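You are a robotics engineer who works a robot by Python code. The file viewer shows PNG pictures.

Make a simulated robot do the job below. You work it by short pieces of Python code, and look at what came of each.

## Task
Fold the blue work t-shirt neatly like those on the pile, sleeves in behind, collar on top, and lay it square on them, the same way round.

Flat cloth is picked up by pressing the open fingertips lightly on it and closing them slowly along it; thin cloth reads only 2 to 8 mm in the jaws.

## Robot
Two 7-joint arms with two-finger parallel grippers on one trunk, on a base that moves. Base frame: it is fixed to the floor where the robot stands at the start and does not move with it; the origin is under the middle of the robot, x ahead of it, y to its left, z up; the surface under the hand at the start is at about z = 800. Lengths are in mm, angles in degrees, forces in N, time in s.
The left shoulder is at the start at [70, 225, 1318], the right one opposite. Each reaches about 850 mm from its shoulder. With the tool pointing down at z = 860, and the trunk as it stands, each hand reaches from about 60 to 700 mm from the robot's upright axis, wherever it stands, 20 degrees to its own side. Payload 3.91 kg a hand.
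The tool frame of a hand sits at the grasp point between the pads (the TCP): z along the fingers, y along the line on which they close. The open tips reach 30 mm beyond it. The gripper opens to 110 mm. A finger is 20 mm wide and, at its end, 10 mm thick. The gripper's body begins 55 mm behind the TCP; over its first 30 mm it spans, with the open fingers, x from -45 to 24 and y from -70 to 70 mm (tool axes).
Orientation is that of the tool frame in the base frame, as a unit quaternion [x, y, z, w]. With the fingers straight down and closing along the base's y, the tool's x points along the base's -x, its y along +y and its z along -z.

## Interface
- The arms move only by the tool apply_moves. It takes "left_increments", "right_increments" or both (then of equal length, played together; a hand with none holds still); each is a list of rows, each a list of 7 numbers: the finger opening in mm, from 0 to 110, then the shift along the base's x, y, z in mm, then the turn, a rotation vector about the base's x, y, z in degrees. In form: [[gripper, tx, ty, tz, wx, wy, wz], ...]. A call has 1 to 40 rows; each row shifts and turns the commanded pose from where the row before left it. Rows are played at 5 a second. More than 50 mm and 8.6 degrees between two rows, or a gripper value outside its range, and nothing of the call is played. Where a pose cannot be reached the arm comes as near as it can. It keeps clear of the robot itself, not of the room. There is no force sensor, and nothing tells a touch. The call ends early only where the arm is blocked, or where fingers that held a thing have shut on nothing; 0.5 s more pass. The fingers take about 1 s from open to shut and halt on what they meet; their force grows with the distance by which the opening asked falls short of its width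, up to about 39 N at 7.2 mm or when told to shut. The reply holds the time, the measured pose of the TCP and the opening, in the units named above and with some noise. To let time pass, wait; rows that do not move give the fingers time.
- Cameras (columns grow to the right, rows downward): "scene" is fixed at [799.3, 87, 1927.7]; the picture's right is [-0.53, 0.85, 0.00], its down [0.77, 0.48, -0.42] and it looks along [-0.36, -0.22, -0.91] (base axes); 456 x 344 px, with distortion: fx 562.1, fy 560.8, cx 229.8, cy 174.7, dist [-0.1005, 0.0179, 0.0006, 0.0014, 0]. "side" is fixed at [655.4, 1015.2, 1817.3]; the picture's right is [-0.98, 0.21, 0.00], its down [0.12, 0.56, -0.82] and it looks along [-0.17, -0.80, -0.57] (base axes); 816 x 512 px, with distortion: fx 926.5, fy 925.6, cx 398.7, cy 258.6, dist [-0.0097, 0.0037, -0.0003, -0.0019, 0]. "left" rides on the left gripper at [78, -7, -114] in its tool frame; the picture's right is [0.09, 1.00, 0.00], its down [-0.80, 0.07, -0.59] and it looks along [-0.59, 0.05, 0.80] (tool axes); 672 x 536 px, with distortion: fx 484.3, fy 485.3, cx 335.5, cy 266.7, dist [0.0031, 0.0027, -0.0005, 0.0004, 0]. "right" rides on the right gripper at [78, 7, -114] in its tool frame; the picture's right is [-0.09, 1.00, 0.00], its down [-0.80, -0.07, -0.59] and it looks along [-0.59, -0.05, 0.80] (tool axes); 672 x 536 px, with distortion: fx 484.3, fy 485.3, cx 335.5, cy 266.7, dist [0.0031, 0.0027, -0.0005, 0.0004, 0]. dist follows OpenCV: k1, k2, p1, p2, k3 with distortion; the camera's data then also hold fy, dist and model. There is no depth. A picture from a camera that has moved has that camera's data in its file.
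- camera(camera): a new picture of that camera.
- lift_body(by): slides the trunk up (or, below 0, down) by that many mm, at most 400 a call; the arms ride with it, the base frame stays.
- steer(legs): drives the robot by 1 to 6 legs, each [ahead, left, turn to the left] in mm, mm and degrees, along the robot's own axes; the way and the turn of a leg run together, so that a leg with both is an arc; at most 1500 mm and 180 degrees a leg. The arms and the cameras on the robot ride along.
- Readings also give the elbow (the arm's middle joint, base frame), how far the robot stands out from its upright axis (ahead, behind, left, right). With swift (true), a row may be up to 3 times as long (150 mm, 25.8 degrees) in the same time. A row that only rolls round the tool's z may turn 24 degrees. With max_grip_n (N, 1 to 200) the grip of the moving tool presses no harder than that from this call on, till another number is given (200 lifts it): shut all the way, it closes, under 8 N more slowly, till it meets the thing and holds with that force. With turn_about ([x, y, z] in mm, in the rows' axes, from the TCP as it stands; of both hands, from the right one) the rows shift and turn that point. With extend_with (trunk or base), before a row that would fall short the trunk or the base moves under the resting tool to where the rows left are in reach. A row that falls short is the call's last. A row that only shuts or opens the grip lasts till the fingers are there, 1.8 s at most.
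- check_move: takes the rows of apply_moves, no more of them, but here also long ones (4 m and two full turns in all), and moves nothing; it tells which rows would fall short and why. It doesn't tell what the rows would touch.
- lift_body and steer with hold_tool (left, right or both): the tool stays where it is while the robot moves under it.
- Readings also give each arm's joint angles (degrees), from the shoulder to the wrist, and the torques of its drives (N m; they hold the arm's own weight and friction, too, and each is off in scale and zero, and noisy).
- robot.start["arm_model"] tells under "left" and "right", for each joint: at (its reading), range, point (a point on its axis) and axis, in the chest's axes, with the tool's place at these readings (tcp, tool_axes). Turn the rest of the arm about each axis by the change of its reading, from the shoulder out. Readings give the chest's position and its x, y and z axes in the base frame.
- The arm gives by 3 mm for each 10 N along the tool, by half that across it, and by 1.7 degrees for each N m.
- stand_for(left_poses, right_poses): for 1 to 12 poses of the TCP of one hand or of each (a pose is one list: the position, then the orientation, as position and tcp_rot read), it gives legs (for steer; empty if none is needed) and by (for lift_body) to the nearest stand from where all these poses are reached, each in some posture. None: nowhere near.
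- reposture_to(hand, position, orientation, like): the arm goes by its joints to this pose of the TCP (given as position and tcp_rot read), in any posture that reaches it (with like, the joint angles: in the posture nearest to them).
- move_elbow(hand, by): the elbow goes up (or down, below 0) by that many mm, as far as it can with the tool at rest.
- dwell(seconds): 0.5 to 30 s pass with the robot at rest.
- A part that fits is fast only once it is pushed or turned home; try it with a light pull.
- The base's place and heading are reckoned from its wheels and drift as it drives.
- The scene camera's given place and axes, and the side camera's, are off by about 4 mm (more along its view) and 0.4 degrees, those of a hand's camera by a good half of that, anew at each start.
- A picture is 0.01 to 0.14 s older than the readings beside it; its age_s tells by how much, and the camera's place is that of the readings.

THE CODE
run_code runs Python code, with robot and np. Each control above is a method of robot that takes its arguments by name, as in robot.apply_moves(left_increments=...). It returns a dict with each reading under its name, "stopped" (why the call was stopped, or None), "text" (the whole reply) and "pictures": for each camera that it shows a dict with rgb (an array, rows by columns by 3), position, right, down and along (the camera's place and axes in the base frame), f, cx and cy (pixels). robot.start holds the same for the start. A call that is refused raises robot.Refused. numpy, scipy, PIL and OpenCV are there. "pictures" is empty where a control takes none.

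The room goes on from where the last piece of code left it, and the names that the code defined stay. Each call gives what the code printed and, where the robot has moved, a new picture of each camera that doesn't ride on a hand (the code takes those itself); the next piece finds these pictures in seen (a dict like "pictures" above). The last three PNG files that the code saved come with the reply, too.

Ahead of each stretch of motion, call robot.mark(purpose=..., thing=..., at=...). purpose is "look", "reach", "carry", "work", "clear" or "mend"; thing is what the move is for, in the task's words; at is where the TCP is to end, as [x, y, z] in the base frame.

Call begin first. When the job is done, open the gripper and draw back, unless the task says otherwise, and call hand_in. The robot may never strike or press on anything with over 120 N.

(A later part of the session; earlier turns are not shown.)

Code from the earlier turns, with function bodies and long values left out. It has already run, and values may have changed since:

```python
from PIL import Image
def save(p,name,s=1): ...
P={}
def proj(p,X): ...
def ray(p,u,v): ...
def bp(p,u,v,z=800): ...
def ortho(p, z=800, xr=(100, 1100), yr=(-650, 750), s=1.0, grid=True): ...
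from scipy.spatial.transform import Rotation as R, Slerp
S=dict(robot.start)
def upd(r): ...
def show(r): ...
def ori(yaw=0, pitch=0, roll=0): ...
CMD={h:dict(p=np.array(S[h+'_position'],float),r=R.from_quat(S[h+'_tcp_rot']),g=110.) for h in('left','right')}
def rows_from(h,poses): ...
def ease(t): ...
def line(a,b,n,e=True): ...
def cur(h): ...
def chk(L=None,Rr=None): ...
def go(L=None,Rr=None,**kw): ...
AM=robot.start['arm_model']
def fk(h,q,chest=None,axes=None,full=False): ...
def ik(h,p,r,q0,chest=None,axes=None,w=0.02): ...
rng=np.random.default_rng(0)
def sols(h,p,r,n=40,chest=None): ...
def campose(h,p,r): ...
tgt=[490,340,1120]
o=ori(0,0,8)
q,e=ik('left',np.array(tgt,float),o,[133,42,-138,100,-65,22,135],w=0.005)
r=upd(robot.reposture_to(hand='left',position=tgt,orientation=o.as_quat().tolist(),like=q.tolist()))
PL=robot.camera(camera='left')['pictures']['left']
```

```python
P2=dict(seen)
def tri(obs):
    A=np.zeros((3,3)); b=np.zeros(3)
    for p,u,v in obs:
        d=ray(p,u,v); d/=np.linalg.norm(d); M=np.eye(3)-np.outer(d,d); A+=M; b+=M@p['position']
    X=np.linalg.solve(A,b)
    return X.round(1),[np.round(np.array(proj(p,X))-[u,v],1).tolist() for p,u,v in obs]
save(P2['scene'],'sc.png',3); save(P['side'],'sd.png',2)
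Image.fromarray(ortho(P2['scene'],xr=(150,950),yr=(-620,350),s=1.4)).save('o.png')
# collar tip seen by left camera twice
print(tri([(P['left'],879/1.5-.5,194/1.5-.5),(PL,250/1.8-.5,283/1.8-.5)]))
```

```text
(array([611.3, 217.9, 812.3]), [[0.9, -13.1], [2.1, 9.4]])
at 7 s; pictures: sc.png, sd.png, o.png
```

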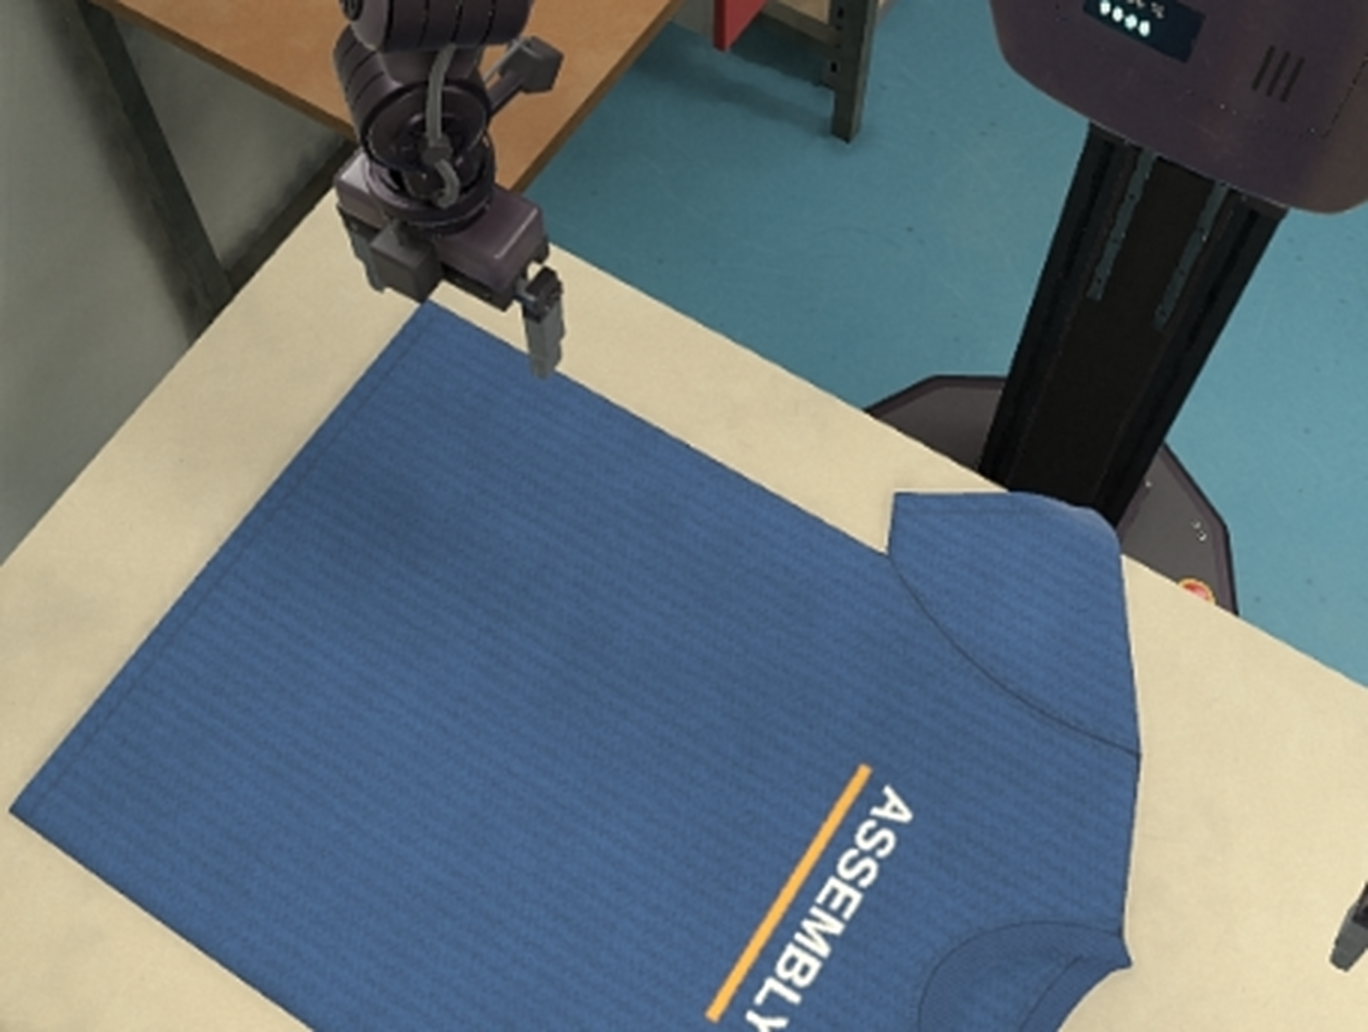

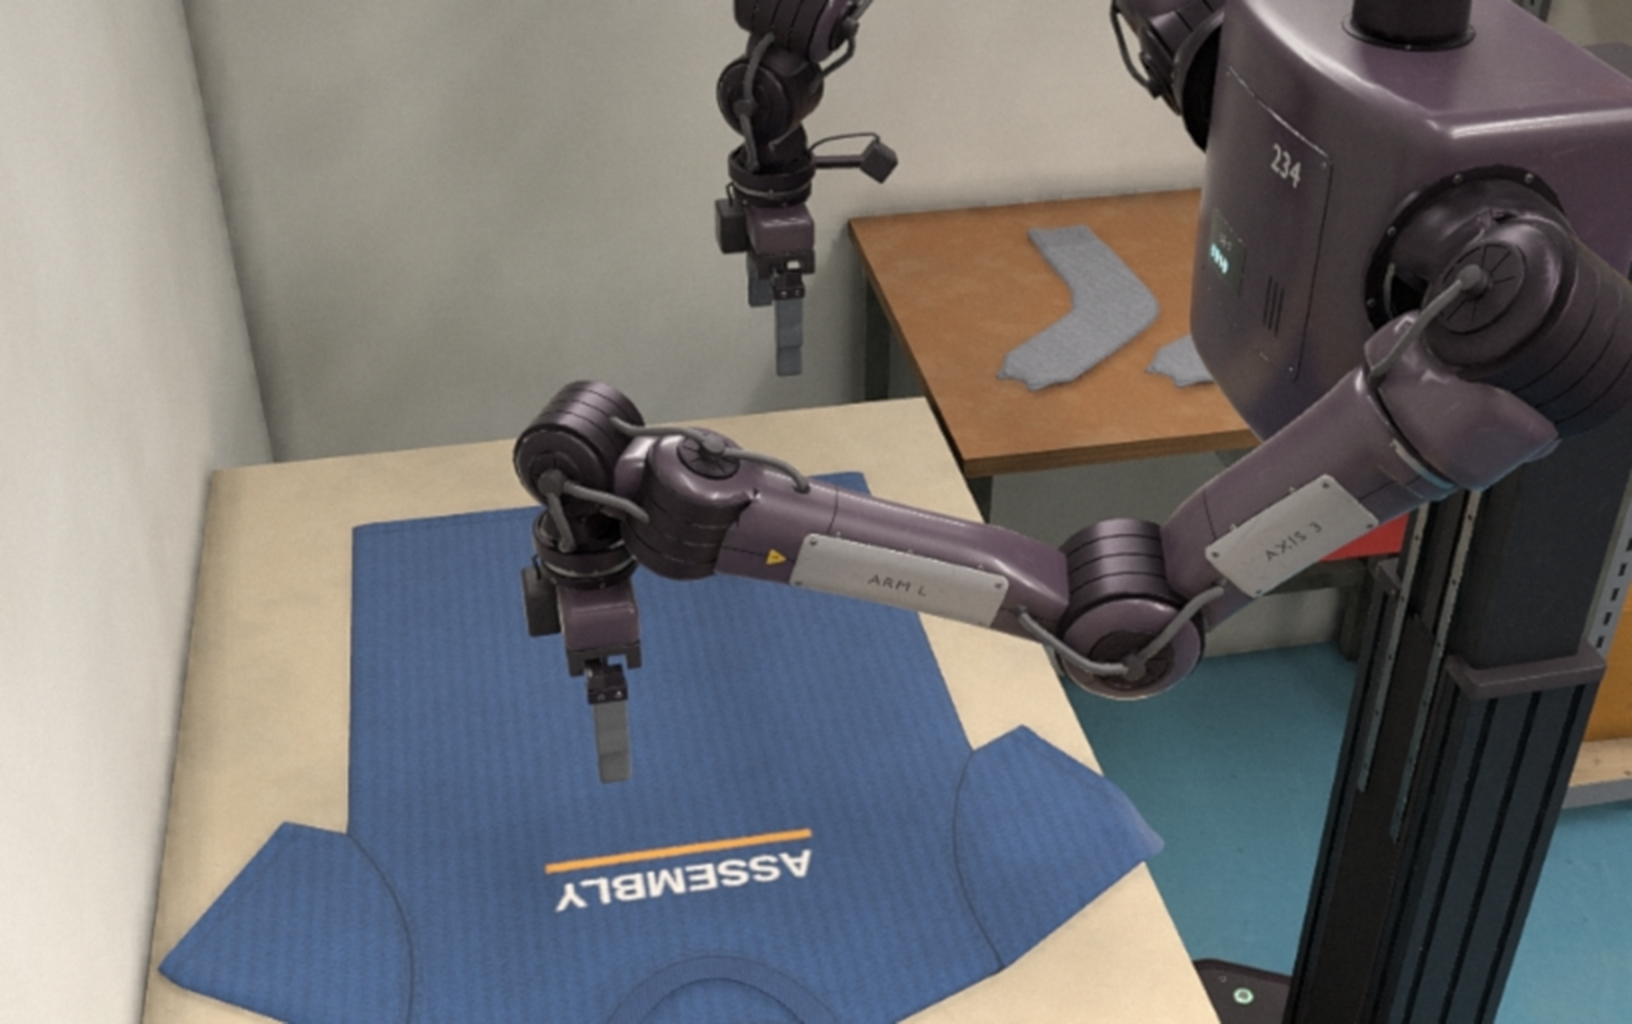

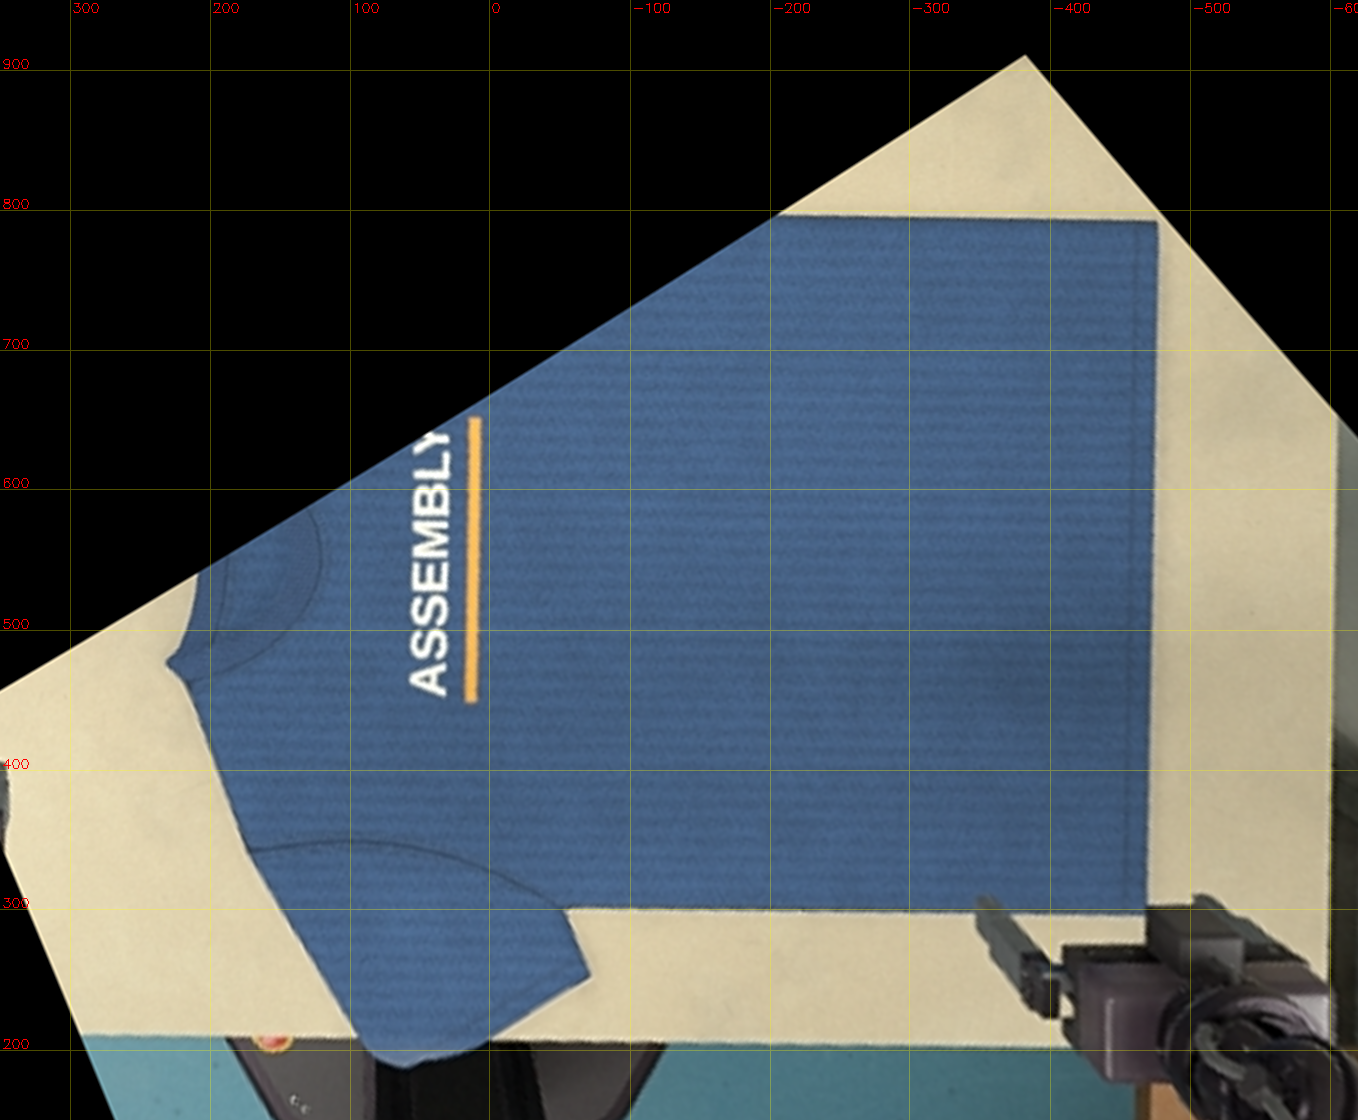

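```python
sd=P['side']; sc=P2['scene']
print('orange corner',bp(sd,965/2,460/2,800),bp(sd,965/2,460/2,780),bp(sd,850/2,218/2,800))
print('column',tri([(sc,1088/3,122/3),(sd,1420/2,500/2)]))
print('base',bp(sc,935/3,377/3,200),bp(sc,865/3,410/3,200),bp(sc,1225/3,525/3,200))
tgt=[490,310,1100]; o=ori(0,-16,10)
L=line(cur('left'),(tgt,o,100),4)
c=campose('left',tgt,o); print([bp(c,u,v,845)[:2].round().tolist() for u,v in[(0,0),(671,0),(0,310),(671,330),(335,320)]])
print(chk(L))
robot.mark(purpose='look',thing='far end of the pile',at=tgt)
r=go(L); show(r)
PL2=robot.camera(camera='left')['pictures']['left']
save(PL2,'l.png',1.8)
Image.fromarray(ortho(PL2,z=845,xr=(400,1000),yr=(100,800),s=1.5)).save('o.png')
```

```text
orange corner [ 170.05610215 -466.29804783  800.        ] [ 160.51429742 -495.4241276   780.        ] [  156.40062272 -1023.83541065   800.        ]
column (array([-55.9, -75.1, 955.4]), [[8.4, -15.2], [-19.7, 13.8]])
base [-195.05382829 -186.47942077  200.        ] [-112.62466053 -235.16790547  200.        ] [-199.30713085  187.11596963  200.        ]
[[551.0, 142.0], [520.0, 611.0], [900.0, 12.0], [1070.0, 1047.0], [965.0, 410.0]]
every row is in reach
stopped: None
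  t 8.1
  left_position [489.6, 309.8, 1100.4]
  left_tcp_rot [-0.013, 0.986, 0.086, 0.139]
  left_opening 99.0
  left_joint angles [131.5, 54.0, -134.5, 114.9, -71.0, -1.9, 145.9]
  left_elbow [220.0, 459.1, 1431.0]
  right_position [401.5, -317.6, 1083.5]
  right_tcp_rot [0.0, 1.0, 0.0, -0.001]
  right_opening 110.0
  right_joint angles [-31.9, 122.6, 25.3, 121.5, -66.0, 17.3, 141.3]
  right_elbow [175.0, -473.0, 1451.0]
  robot x, y, heading [1.4, 0.7, 0.3]
  chest position [4.7, -0.2, 1317.0]
at 8 s; pictures: scene, side, l.png, o.png
```

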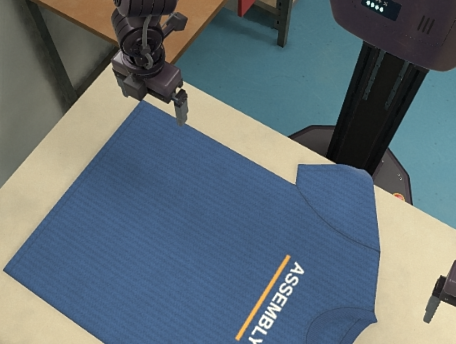

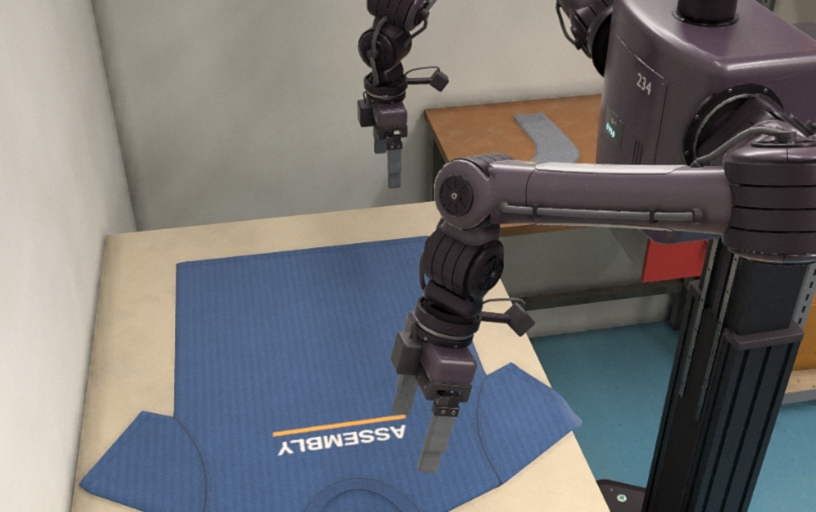

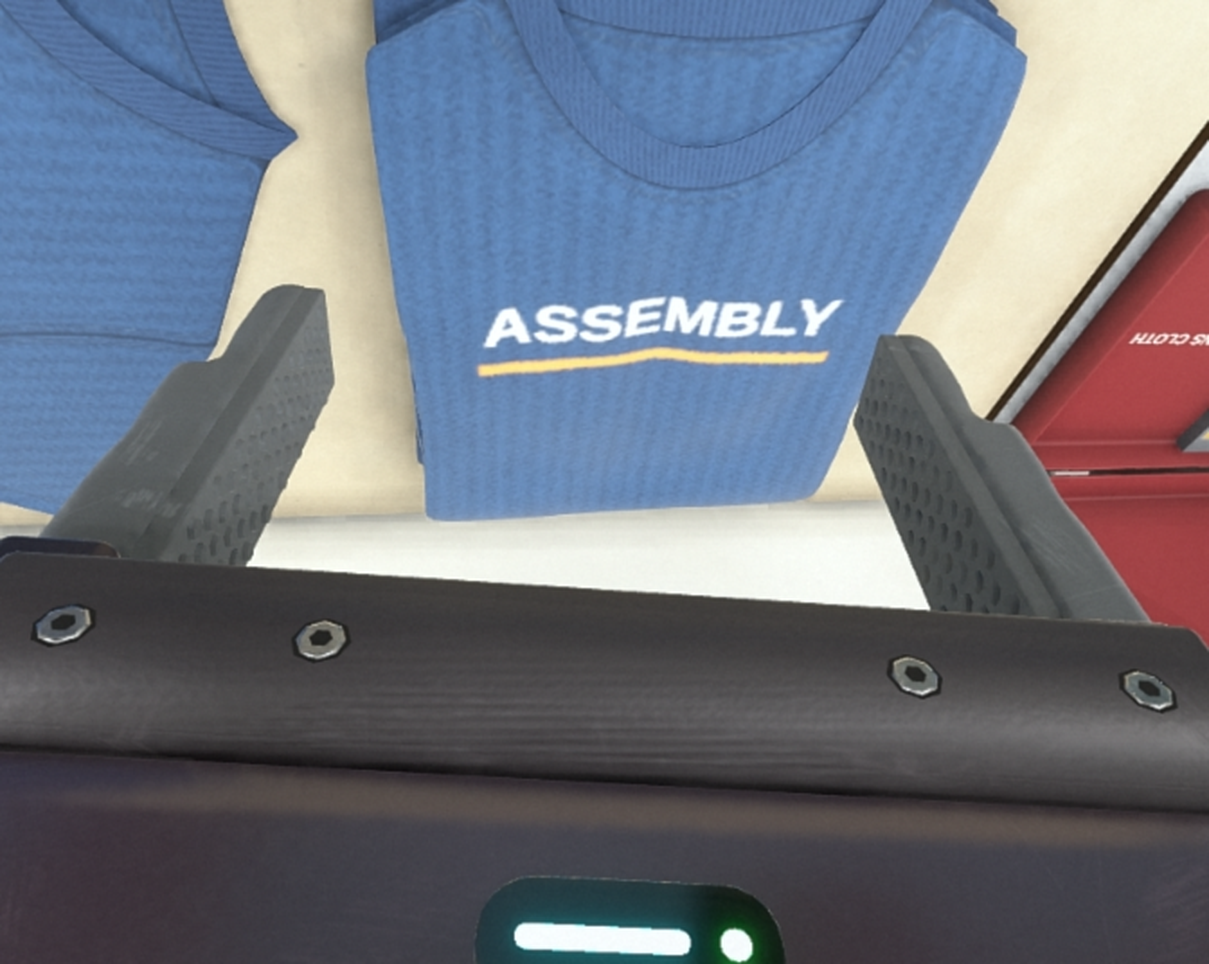

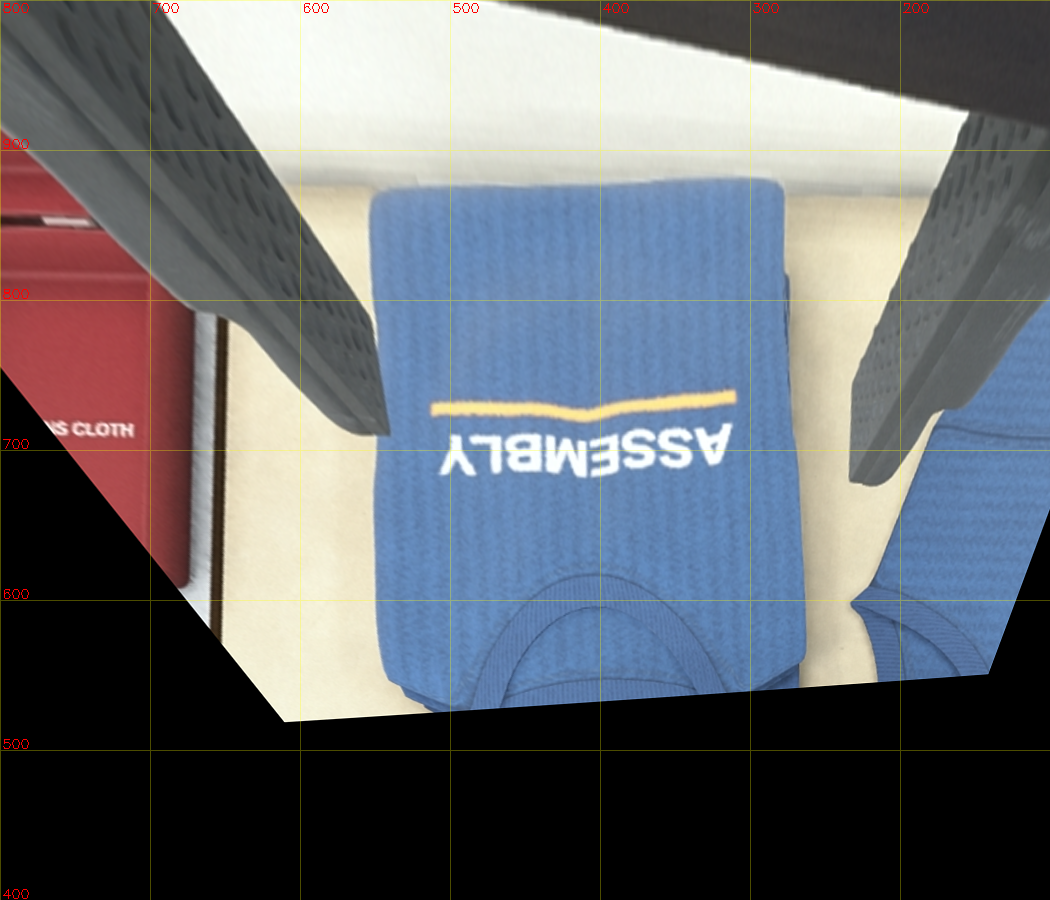

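```python
def px(u,v,s): return ((u+.5)/s-.5,(v+.5)/s-.5)
print('collar tip',tri([(P['left'],*px(879,194,1.5)),(PL2,*px(298,135,1.8))]))
print('collar base',tri([(P['left'],*px(835,222,1.5)),(PL2,*px(270,161,1.8))]))
print('shoulder seam',tri([(P['left'],*px(676,416,1.5)),(PL2,*px(217,345,1.8))]))
print('pile bar end',tri([(P['left'],*px(1007,455,1.5)),(PL2,*px(478,371,1.8)),(PL,*px(446,526,1.8))]))
print('pile bar end2',tri([(PL2,*px(827,356,1.8)),(PL,*px(788,506,1.8))]))
print('pile collar front',tri([(PL2,*px(690,188,1.8)),(PL,*px(637,341,1.8))]))
for z in(845,855): print(z,[bp(PL2,*px(u,v,1.8),z).round().tolist() for u,v in[(428,518),(812,498),(620,513),(367,60),(1026,57),(478,371),(827,356)]])
print('wall foot',[bp(PL2,*px(u,v,1.8),800).round().tolist() for u,v in[(300,517),(870,503)]])
print('table left edge',bp(PL2,*px(1100,265,1.8),800))
Image.fromarray(ortho(P['right'],z=802,xr=(300,900),yr=(-620,-50),s=1.5)).save('o.png')
Image.fromarray(ortho(P['left'],z=802,xr=(500,900),yr=(-250,350),s=2)).save('o2.png')
```

```text
collar tip (array([624. , 227.3, 801.9]), [[0.2, 0.8], [-0.2, -0.6]])
collar base (array([639.1, 212.6, 800.6]), [[0.1, 0.5], [-0.1, -0.3]])
shoulder seam (array([759.3, 164.5, 799.9]), [[0.1, 0.3], [-0.0, -0.2]])
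pile bar end (array([725.3, 309.1, 856.1]), [[-0.2, -2.0], [0.4, 0.3], [-0.1, 1.1]])
pile bar end2 (array([714.5, 504.6, 857.4]), [[-0.2, 0.2], [0.2, -0.2]])
pile collar front (array([617.3, 406.7, 842.9]), [[1.0, -0.7], [-0.8, 0.6]])
845 [[876.0, 279.0, 845.0], [871.0, 553.0, 845.0], [880.0, 412.0, 845.0], [565.0, 264.0, 845.0], [547.0, 541.0, 845.0], [736.0, 310.0, 845.0], [727.0, 513.0, 845.0]]
855 [[862.0, 279.0, 855.0], [857.0, 545.0, 855.0], [865.0, 408.0, 855.0], [559.0, 264.0, 855.0], [542.0, 533.0, 855.0], [726.0, 309.0, 855.0], [717.0, 506.0, 855.0]]
wall foot [[933.0, 186.0, 800.0], [946.0, 645.0, 800.0]]
table left edge [693.76316369 699.38223642 800.        ]
at 8 s; pictures: o.png, o2.png
```

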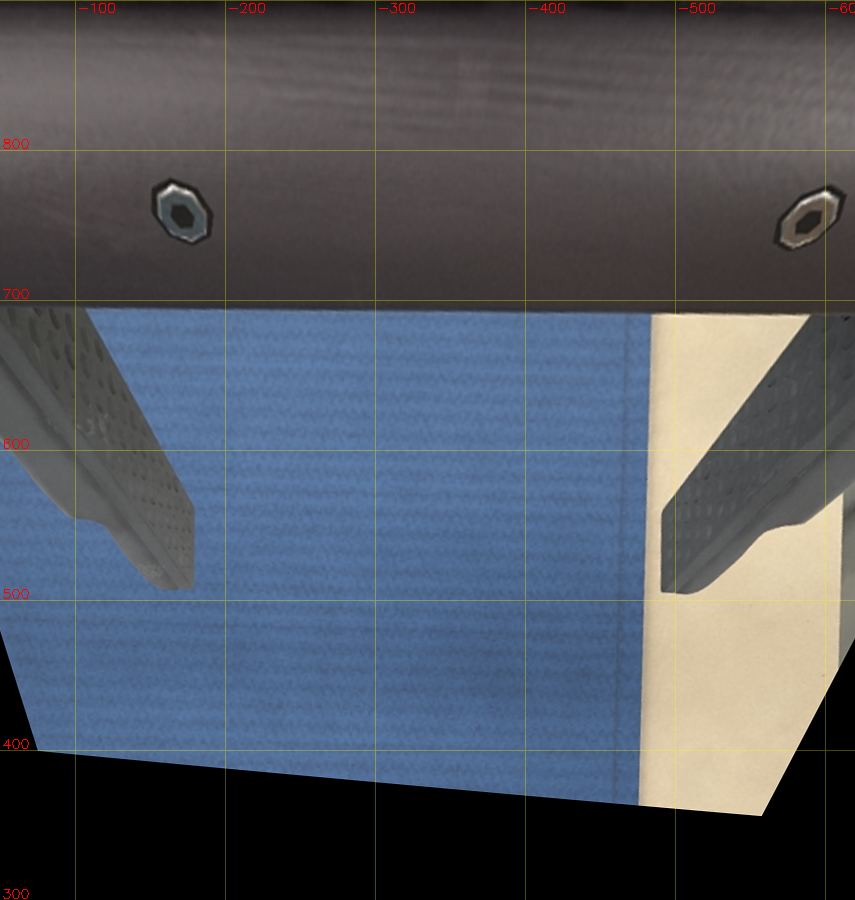

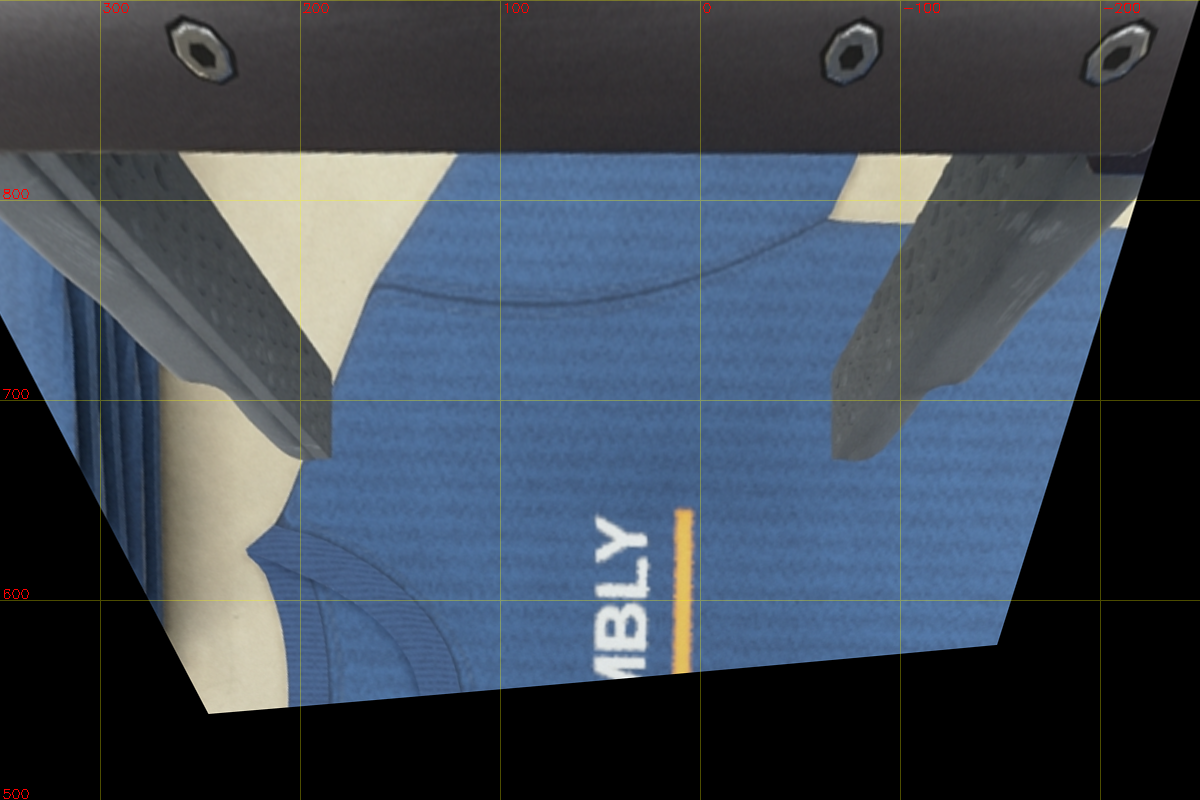

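```python
OFF={'scene':np.array([-7,-3,0.]),'side':np.array([10,-2,0.])}
def fix(p,c):
    p=dict(p); p['position']=p['position']+OFF[c]; return p
def tool(yaw,tilt=0,tdir=0):
    # closing direction set by yaw; fingers lean by tilt toward the horizontal direction tdir (0 = +x)
    ax=np.array([np.sin(np.radians(tdir)),-np.cos(np.radians(tdir)),0])
    return R.from_rotvec(ax*np.radians(tilt))*ori(yaw)
print(tool(90,25).apply([0,0,1]))
def fk_fast(h):
    m=AM[h]; A=np.array(m['axis'],float); A/=np.linalg.norm(A,axis=1)[:,None]; Pn=np.array(m['point'],float); at=np.array(m['at'])
    Ks=[np.array([[0,-a[2],a[1]],[a[2],0,-a[0]],[-a[1],a[0],0]]) for a in A]; K2=[k@k for k in Ks]
    tcp=np.array(m['tcp']); ta=np.array(m['tool_axes']).T
    def f(q):
        Rm=np.eye(3); t=np.zeros(3); pts=[];axs=[]
        for i in range(7):
            pts.append(Rm@Pn[i]+t); axs.append(Rm@A[i]); th=np.radians(q[i]-at[i])
            Ri=np.eye(3)+np.sin(th)*Ks[i]+(1-np.cos(th))*K2[i]
            t=t+Rm@(Pn[i]-Ri@Pn[i]); Rm=Rm@Ri
        return Rm@tcp+t,Rm@ta,np.array(pts),np.array(axs)
    return f
FK={h:fk_fast(h) for h in('left','right')}
def track(h,poses,q0,chest,heading=0,verbose=False):
    rg=np.array(AM[h]['range']); mid=rg.mean(1); q=np.array(q0,float); Rz=R.from_euler('z',-heading,degrees=True); out=[]
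    for p,r,*_ in poses:
        pl=Rz.apply(np.array(p,float)-chest); Rl=(Rz*r).as_matrix()
        for it in range(40):
            a,b,pts,axs=FK[h](q)
            e=np.r_[pl-a,R.from_matrix(Rl@b.T).as_rotvec()*250]
            J=np.vstack([np.cross(axs,a-pts).T,axs.T*250])*np.pi/180
            Jp=J.T@np.linalg.inv(J@J.T+0.01*np.eye(6))
            g=(np.exp(-(q-rg[:,0])/8)-np.exp(-(rg[:,1]-q)/8))*12
            dq=Jp@e+(np.eye(7)-Jp@J)@g*(it<30)
            dq*=min(1,6/(np.abs(dq).max()+1e-9)); q=np.clip(q+dq,rg[:,0],rg[:,1])
        m=np.minimum(q-rg[:,0],rg[:,1]-q); out.append((np.linalg.norm(e),m.min(),m.argmin()+1,q.copy(),Rz.inv().apply(pts[3])+chest))
        if verbose: print(np.round(p),round(out[-1][0]),q.round(),out[-1][4].round())
    return out
def summ(o): 
    i=int(np.argmin([a[1] for a in o])); return f"err {max(a[0] for a in o):.0f} margin {o[i][1]:.0f} (j{o[i][2]} at {i})"
def plan12(h,xf):
    y=175 if h=='left' else -453; yw=-90 if h=='left' else 90
    K=[([405,y,900],tool(yw),50),([405,y,830],tool(yw),50),([xf+290,y,1090],tool(yw,25),0),([xf,y,840],tool(yw,25),0),([xf-20,y,900],tool(yw,20),0),([xf+274,y,880],tool(yw),0),([xf+274,y,830],tool(yw),0),([xf+40,y,1080],tool(yw),0),([xf+280,y,840],tool(yw,-10),0)]
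    out=[]
    for a,b in zip(K,K[1:]): out+=line(a,b,3,False)
    return K[0],out
for bx,by,bz in[(0,0,0),(50,-100,0),(50,-137,0),(30,-137,0),(50,-137,60),(70,-137,60),(50,-137,-50)]:
    ch=np.array([5+bx,by,1318+bz]); s=[]
    for h in('left','right'):
        k0,pl=plan12(h,310)
        st=(CMD[h]['p']+[bx,by,bz],CMD[h]['r'],110)
        s.append(summ(track(h,line(st,k0,5,False)+pl,S[h+'_joint angles'],ch)))
    print(bx,by,bz,s)
```

```text
[ 0.42261826  0.         -0.90630779]
0 0 0 ['err 0 margin 1 (j3 at 28)', 'err 121 margin 0 (j1 at 6)']
50 -100 0 ['err 0 margin 1 (j4 at 25)', 'err 78 margin 0 (j1 at 6)']
50 -137 0 ['err 42 margin 0 (j5 at 25)', 'err 81 margin 0 (j1 at 6)']
30 -137 0 ['err 12 margin 0 (j5 at 25)', 'err 105 margin 0 (j1 at 5)']
50 -137 60 ['err 0 margin 1 (j5 at 25)', 'err 260 margin 0 (j1 at 4)']
70 -137 60 ['err 2 margin 0 (j5 at 25)', 'err 278 margin 0 (j1 at 4)']
50 -137 -50 ['err 70 margin 0 (j4 at 16)', 'err 93 margin 0 (j4 at 16)']
at 8 s; pictures: none, as the robot has not moved
```

```python
def plan12(h,xf):
    y=175 if h=='left' else -453; yw=-90 if h=='left' else 90
    K=[([405,y,900],tool(yw),50),([405,y,830],tool(yw),50),([xf+290,y,1090],tool(yw,25),0),([xf,y,840],tool(yw,25),0),([xf-10,y,900],tool(yw,15),0),([xf+274,y,880],tool(yw),0),([xf+274,y,830],tool(yw),0),([xf+40,y,1080],tool(yw,-15),0),([xf+280,y,840],tool(yw,-12),0)]
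    out=[]
    for a,b in zip(K,K[1:]): out+=line(a,b,3,False)
    return K[0],out
QB={'left':[85,40,-120,100,-50,-10,60],'right':[85,40,-120,100,-50,-10,60]}
for m,q,el in sorted(sols('right',[405,-316,900],tool(90),30),key=lambda a:a[2][2]): print('  ',round(m),q.round(),el.round())
for bx,by,bz in[(50,-100,0),(50,-137,0),(30,-137,0),(50,-137,60),(70,-137,60),(70,-137,0)]:
    ch=np.array([5+bx,by,1318+bz]); s=[]
    for h in('left','right'):
        k0,pl=plan12(h,310)
        s.append(summ(track(h,[k0,k0]+pl,QB[h],ch)[1:]))
    print(bx,by,bz,s)
for h in('left','right'):
    k0,pl=plan12(h,310); track(h,[k0,k0]+pl,QB[h],np.array([55,-137,1318]),verbose=True)
```

```text
10 [  -5.    3.   10.  109.   16. -105. -115.] [  61. -243. 1018.]
   9 [  -1.   -9.   26.  109.  -29. -106.  -89.] [  85. -185. 1020.]
   9 [  -5.    8.    4.  108.   31. -106. -124.] [  64. -267. 1020.]
   3 [  -1.   21.  -10.  104.   66. -112. -143.] [  86. -326. 1035.]
   1 [   1.   23.  -13.  103.   71. -114. -145.] [  91. -337. 1040.]
   1 [ 36.  61. -51. 101. -83. -24.  30.] [ 172. -479. 1198.]
   1 [ 37.  62. -52. 101. -83. -24.  30.] [ 173. -480. 1200.]
   12 [ 63.  66. -86. 103. -72. -15.  34.] [ 195. -489. 1255.]
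   18 [  96.   61. -129.  106.  -57.   -5.   42.] [ 230. -477. 1323.]
   1 [103. -22. 139. 107.  45.   0. 100.] [ 348. -123. 1368.]
   1 [103. -22. 139. 107.  45.   0. 100.] [ 348. -123. 1368.]
   1 [108. -17. 146. 108.  37.   3.  96.] [ 351. -148. 1390.]
   1 [-65. 135.  20. 108. -36.   3.  53.] [ 274. -430. 1393.]
   1 [-65. 136.  19. 108. -36.   3.  54.] [ 276. -428. 1395.]
   1 [-61. 146.   9. 109. -24.   6.  61.] [ 298. -388. 1421.]
50 -100 0 ['err 0 margin 4 (j5 at 21)', 'err 66 margin 0 (j3 at 21)']
50 -137 0 ['err 3 margin 0 (j5 at 21)', 'err 5 margin 0 (j5 at 21)']
30 -137 0 ['err 0 margin 1 (j5 at 21)', 'err 1 margin 0 (j5 at 21)']
50 -137 60 ['err 0 margin 3 (j5 at 21)', 'err 0 margin 3 (j5 at 21)']
70 -137 60 ['err 0 margin 2 (j5 at 21)', 'err 0 margin 1 (j5 at 21)']
70 -137 0 ['err 15 margin 0 (j3 at 21)', 'err 30 margin 0 (j3 at 21)']
[405 175 900] 0 [  88.   69. -121.  115.  -60.  -13.   42.] [ 242.  364. 1305.]
[405 175 900] 0 [  86.   70. -118.  115.  -61.  -14.   42.] [ 240.  365. 1300.]
[405. 175. 877.] 0 [  81.   68. -117.  112.  -58.  -15.   40.] [ 245.  362. 1289.]
[405. 175. 853.] 0 [  76.   66. -115.  108.  -55.  -17.   38.] [ 251.  358. 1277.]
[405. 175. 830.] 0 [  71.   64. -114.  105.  -52.  -17.   36.] [ 256.  353. 1264.]
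[470. 175. 917.] 0 [  82.   68. -109.  110.  -60.  -17.   38.] [ 247.  362. 1294.]
[ 535.  175. 1003.] 0 [  94.   68. -107.  110.  -65.  -14.   40.] [ 251.  361. 1322.]
[ 600.  175. 1090.] 0 [ 107.   64. -109.  105.  -66.  -10.   40.] [ 265.  351. 1355.]
[ 503.  175. 1007.] 0 [  97.   78. -113.  122.  -56.  -23.   38.] [ 202.  380. 1321.]
[407. 175. 923.] 0 [  78.   89. -118.  130.  -32.  -36.   21.] [ 142.  390. 1303.]
[310. 175. 840.] 0 [  48.   87. -122.  127.   10.  -39.   -5.] [ 139.  389. 1287.]
[307. 175. 860.] 0 [  48.   91. -115.  131.   -2.  -40.    1.] [ 124.  391. 1303.]
[303. 175. 880.] 0 [  49.   94. -109.  134.  -15.  -39.    8.] [ 113.  391. 1315.]
[300. 175. 900.] 0 [  52.   96. -105.  137.  -29.  -38.   17.] [ 105.  391. 1322.]
[395. 175. 893.] 0 [ 61.  79. -96. 121. -54. -28.  33.] [ 186.  381. 1279.]
[489. 175. 887.] 0 [ 69.  62. -96.  99. -63. -16.  34.] [ 266.  347. 1261.]
[584. 175. 880.] 0 [  77.   43. -104.   70.  -66.   -1.   28.] [ 346.  280. 1263.]
[584. 175. 863.] 0 [  78.   41. -109.   68.  -62.    2.   29.] [ 352.  273. 1263.]
[584. 175. 847.] 0 [  77.   39. -112.   66.  -59.    3.   29.] [ 356.  266. 1258.]
[584. 175. 830.] 0 [  76.   38. -113.   63.  -57.    3.   29.] [ 358.  260. 1249.]
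[506. 175. 913.] 0 [  90.   52. -118.   91.  -66.    3.   39.] [ 318.  316. 1309.]
[428. 175. 997.] 0 [ 113.   61. -131.  113.  -74.   10.   47.] [ 271.  345. 1368.]
[ 350.  175. 1080.] 3 [ 141.   68. -144.  130.  -84.   22.   52.] [ 210.  364. 1405.]
[ 430.  175. 1000.] 0 [ 114.   57. -133.  109.  -74.   15.   47.] [ 286.  334. 1377.]
[510. 175. 920.] 0 [  96.   43. -127.   83.  -67.   16.   39.] [ 349.  285. 1329.]
[590. 175. 840.] 0 [  78.   23. -126.   43.  -64.   26.   26.] [ 394.  192. 1250.]
[ 405 -453  900] 0 [  88.   70. -121.  114.  -60.  -13.   41.] [ 237. -636. 1306.]
[ 405 -453  900] 0 [  86.   71. -118.  114.  -61.  -14.   40.] [ 234. -637. 1302.]
[ 405. -453.  877.] 0 [  81.   69. -116.  111.  -58.  -15.   38.] [ 240. -634. 1291.]
[ 405. -453.  853.] 0 [  76.   67. -115.  108.  -55.  -16.   37.] [ 246. -630. 1279.]
[ 405. -453.  830.] 0 [  71.   65. -113.  104.  -52.  -17.   35.] [ 251. -625. 1266.]
[ 470. -453.  917.] 0 [  82.   69. -108.  109.  -59.  -16.   37.] [ 242. -634. 1295.]
[ 535. -453. 1003.] 0 [  94.   69. -106.  109.  -64.  -13.   38.] [ 246. -633. 1322.]
[ 600. -453. 1090.] 0 [ 106.   65. -108.  105.  -66.  -10.   38.] [ 260. -624. 1353.]
[ 503. -453. 1007.] 0 [  96.   79. -112.  122.  -56.  -23.   36.] [ 195. -651. 1320.]
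[ 407. -453.  923.] 0 [  78.   90. -118.  130.  -31.  -35.   19.] [ 135. -660. 1306.]
[ 310. -453.  840.] 0 [  48.   88. -122.  126.   10.  -38.   -5.] [ 135. -659. 1292.]
[ 307. -453.  860.] 0 [  48.   92. -115.  130.   -2.  -38.    0.] [ 120. -660. 1308.]
[ 303. -453.  880.] 0 [  49.   95. -109.  134.  -15.  -38.    8.] [ 109. -660. 1320.]
[ 300. -453.  900.] 0 [  52.   98. -105.  136.  -28.  -36.   16.] [ 101. -660. 1328.]
[ 395. -453.  893.] 0 [ 60.  80. -95. 121. -53. -27.  32.] [ 181. -652. 1283.]
[ 489. -453.  887.] 0 [ 69.  63. -96.  99. -63. -16.  32.] [ 261. -619. 1263.]
[ 584. -453.  880.] 0 [  77.   44. -104.   69.  -66.   -1.   26.] [ 344. -553. 1263.]
[ 584. -453.  863.] 0 [  78.   42. -109.   67.  -62.    2.   28.] [ 349. -546. 1263.]
[ 584. -453.  847.] 0 [  77.   40. -111.   65.  -59.    3.   28.] [ 353. -539. 1258.]
[ 584. -453.  830.] 0 [  75.   38. -112.   62.  -57.    4.   27.] [ 356. -532. 1249.]
[ 506. -453.  913.] 0 [  90.   53. -117.   91.  -66.    3.   37.] [ 315. -589. 1310.]
[ 428. -453.  997.] 0 [ 113.   62. -131.  112.  -74.   10.   46.] [ 266. -618. 1368.]
[ 350. -453. 1080.] 5 [ 143.   69. -147.  129.  -84.   22.   50.] [ 204. -635. 1405.]
[ 430. -453. 1000.] 0 [ 114.   58. -133.  109.  -75.   15.   45.] [ 281. -607. 1377.]
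[ 510. -453.  920.] 0 [  95.   44. -127.   83.  -67.   16.   38.] [ 346. -557. 1329.]
[ 590. -453.  840.] 0 [  78.   23. -126.   42.  -64.   26.   25.] [ 393. -463. 1250.]
at 8 s; pictures: none, as the robot has not moved
```

```python
def sync(h):
    CMD[h]['p']=np.array(S[h+'_position'],float); CMD[h]['r']=R.from_quat(S[h+'_tcp_rot'])
robot.mark(purpose='reach',thing='blue t-shirt, near fold line at hem and shoulder',at=[400,-453,830])
r=upd(robot.steer(legs=[[40,-135,0]])); show(r)
sync('left'); sync('right')
tgt=[400,-462,930]; o=tool(90)
q=track('right',[(tgt,o)]*2,QB['right'],np.array(S['chest position']))[-1][3]; print(q.round())
r=upd(robot.reposture_to(hand='right',position=tgt,orientation=o.as_quat().tolist(),like=q.tolist())); show(r)
CMD['right']=dict(p=np.array(tgt,float),r=o,g=110.)
PR=robot.camera(camera='right')['pictures']['right']; save(PR,'r.png',1.3)
Image.fromarray(ortho(PR,z=801,xr=(200,600),yr=(-550,-200),s=2)).save('o.png')
```

```text
stopped: None
  t 10.1
  left_position [530.6, 170.9, 1100.2]
  left_tcp_rot [-0.011, 0.987, 0.086, 0.139]
  left_opening 99.0
  left_joint angles [131.5, 54.0, -134.6, 114.8, -71.0, -1.9, 145.8]
  left_elbow [261.0, 322.0, 1431.0]
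  right_position [441.0, -456.6, 1083.1]
  right_tcp_rot [0.001, 1.0, 0.001, -0.001]
  right_opening 110.0
  right_joint angles [-31.9, 122.6, 25.2, 121.6, -66.0, 17.3, 141.3]
  right_elbow [214.0, -611.0, 1451.0]
  robot x, y, heading [39.1, -139.5, -0.0]
  chest position [44.9, -138.6, 1317.0]
[  93.   73. -120.  116.  -65.  -11.   41.]
stopped: None
  t 15.2
  left_position [530.3, 172.1, 1100.1]
  left_tcp_rot [-0.012, 0.987, 0.086, 0.139]
  left_opening 99.0
  left_joint angles [131.6, 53.9, -134.7, 114.7, -70.9, -1.8, 145.8]
  left_elbow [260.0, 322.0, 1431.0]
  right_position [400.4, -461.6, 929.8]
  right_tcp_rot [-0.707, 0.708, -0.001, 0.002]
  right_opening 110.0
  right_joint angles [88.0, 74.4, -113.3, 117.2, -67.1, -11.9, 40.6]
  right_elbow [207.0, -647.0, 1306.0]
  robot x, y, heading [39.0, -139.4, -0.0]
  chest position [44.4, -137.7, 1316.8]
at 15 s; pictures: scene, side, r.png, o.png
```

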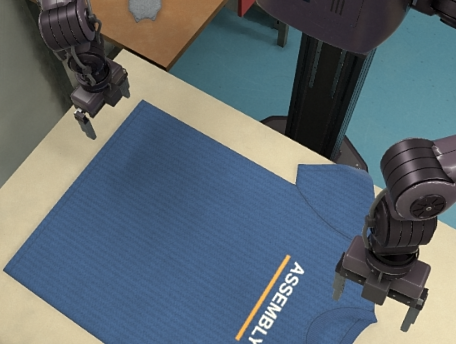

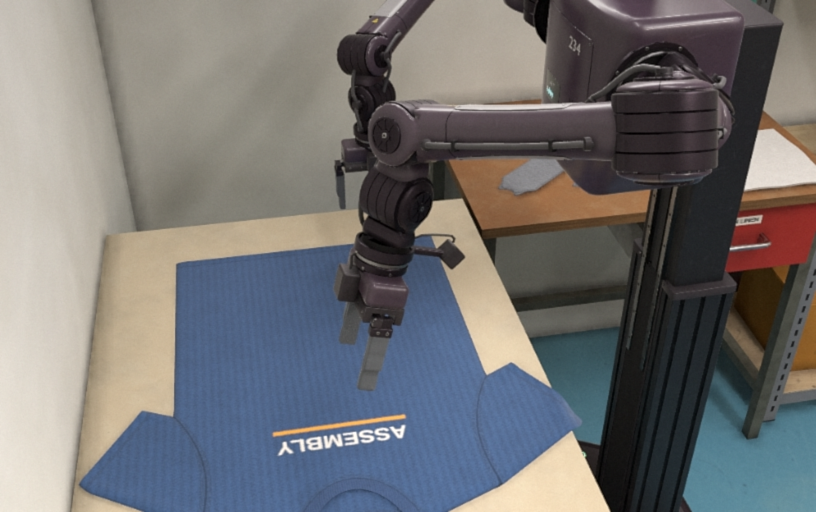

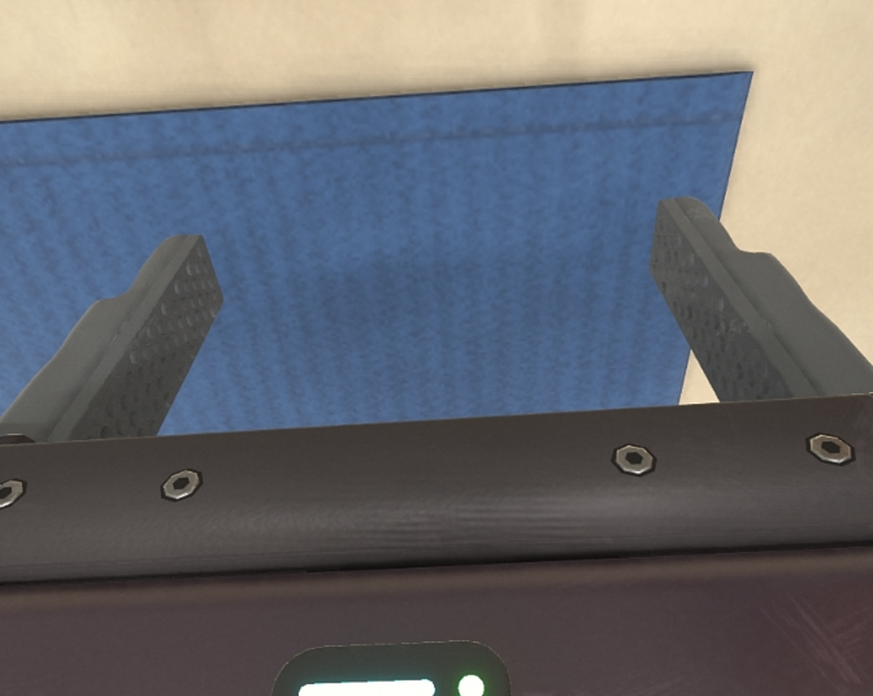

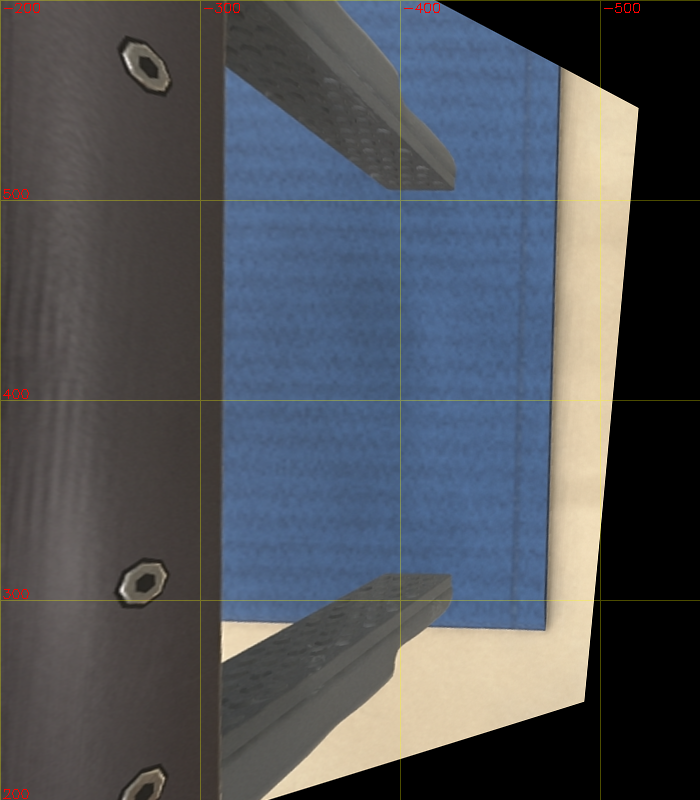

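```python
L=line(cur('left'),([409,182,915],tool(-90),56),15)
Rr=line(cur('right'),([396,-455,885],tool(90),56),15)
print(chk(L,Rr))
robot.mark(purpose='reach',thing='blue t-shirt, near fold line at shoulder and hem',at=[409,175,830])
r=go(L,Rr); show(r)
def hands(z=801,**kw):
    global HL,HR
    HL=robot.camera(camera='left')['pictures']['left']; HR=robot.camera(camera='right')['pictures']['right']
    Image.fromarray(np.hstack([HL['rgb'][:380],HR['rgb'][:380]])).save('h.png')
hands()
Image.fromarray(ortho(HL,z=801,xr=(200,600),yr=(-50,300),s=2)).save('o.png')
```

```text
every row is in reach
stopped: None
  t 19.4
  left_position [409.5, 183.4, 915.2]
  left_tcp_rot [0.705, 0.709, -0.001, 0.001]
  left_opening 57.0
  left_joint angles [93.0, 70.4, -122.2, 114.3, -62.1, -10.7, 41.3]
  left_elbow [227.0, 364.0, 1313.0]
  right_position [396.0, -455.2, 885.1]
  right_tcp_rot [-0.706, 0.708, -0.001, -0.001]
  right_opening 57.4
  right_joint angles [82.1, 70.3, -115.9, 113.0, -59.6, -15.1, 39.3]
  right_elbow [225.0, -639.0, 1293.0]
  robot x, y, heading [39.0, -139.4, -0.0]
  chest position [44.2, -137.3, 1317.8]
at 19 s; pictures: scene, side, h.png, o.png
```

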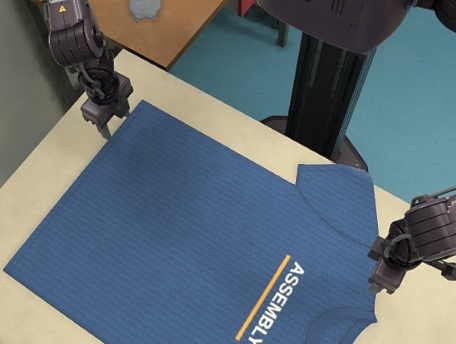

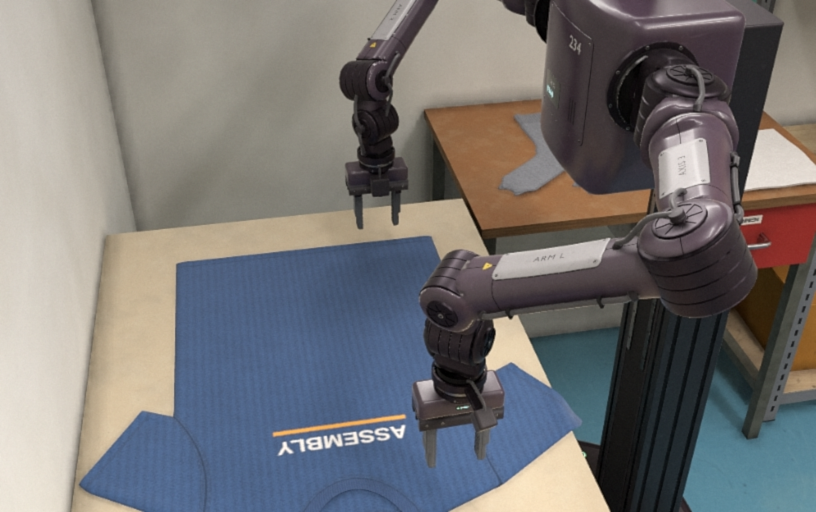

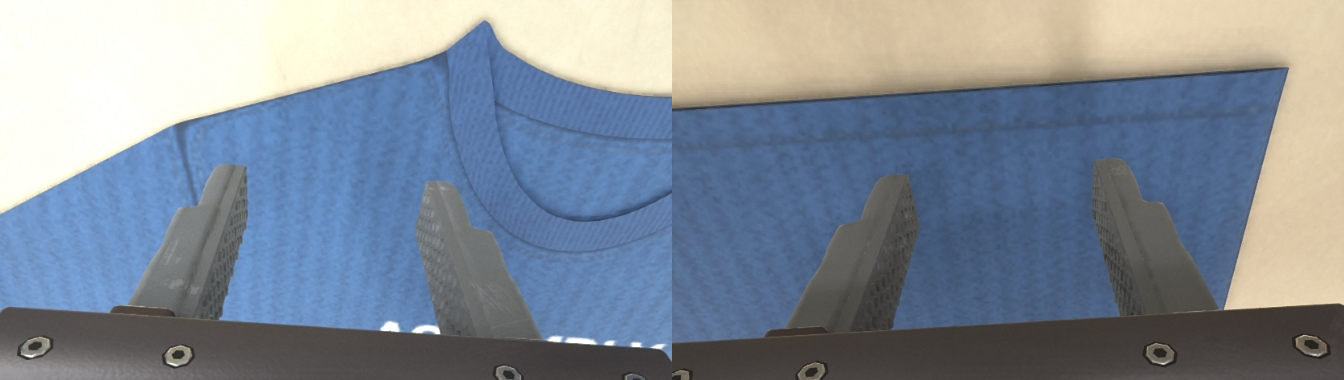

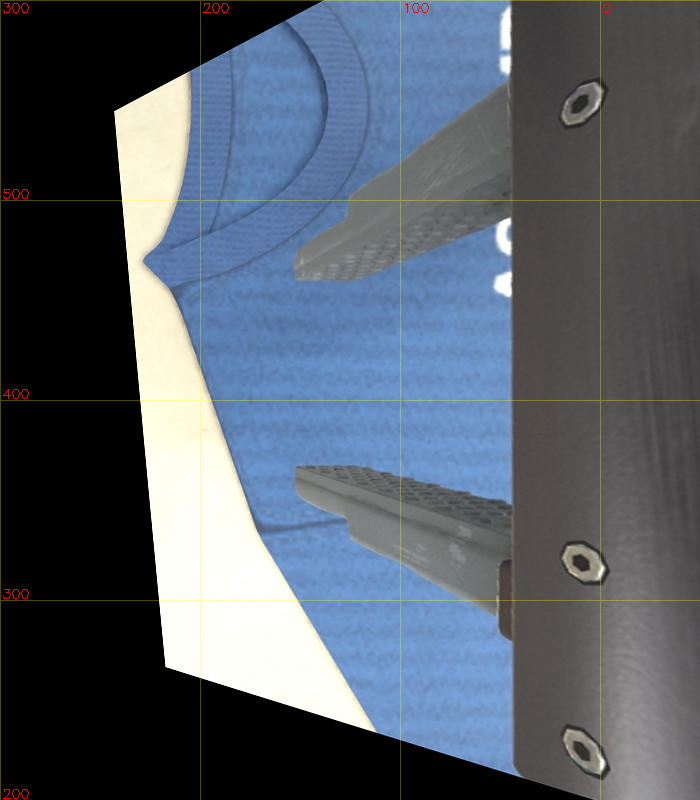

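```python
def tq(): return {h:np.array(S[h+'_joint torques']) for h in('left','right')}
t0=tq()
gL=np.array([410,172,829.]); gR=np.array([396,-453,829.])
L=line(cur('left'),(gL+[0,0,5],tool(-90),56),5)+[(gL+[0,0,2],tool(-90),56),(gL,tool(-90),56)]
Rr=line(cur('right'),(gR+[0,0,5],tool(90),56),5)+[(gR+[0,0,2],tool(90),56),(gR,tool(90),56)]
r=go(L,Rr); show(r); print(t0,tq())
hands()
```

```text
stopped: None
  t 21.4
  left_position [410.1, 173.0, 832.1]
  left_tcp_rot [0.705, 0.709, 0.001, 0.003]
  left_opening 53.2
  left_joint angles [79.0, 61.9, -121.8, 103.8, -49.8, -14.2, 38.5]
  left_elbow [262.0, 344.0, 1277.0]
  right_position [395.9, -452.5, 832.4]
  right_tcp_rot [-0.706, 0.708, -0.002, -0.001]
  right_opening 53.7
  right_joint angles [76.9, 64.3, -119.8, 105.7, -50.7, -16.2, 37.3]
  right_elbow [249.0, -625.0, 1275.0]
  robot x, y, heading [39.0, -139.4, -0.0]
  chest position [42.3, -137.3, 1317.3]
{'left': array([ 9.47, -2.3 ,  5.54,  0.68, -0.25,  0.13, -0.16]), 'right': array([13.28,  2.01,  6.19,  1.38,  0.  , -0.09, -0.02])} {'left': array([ 7.87,  0.56,  3.53,  1.11, -0.19,  0.04, -0.21]), 'right': array([10.51,  1.45,  3.59,  0.98,  0.24,  0.05,  0.07])}
at 21 s; pictures: scene, side, h.png
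```

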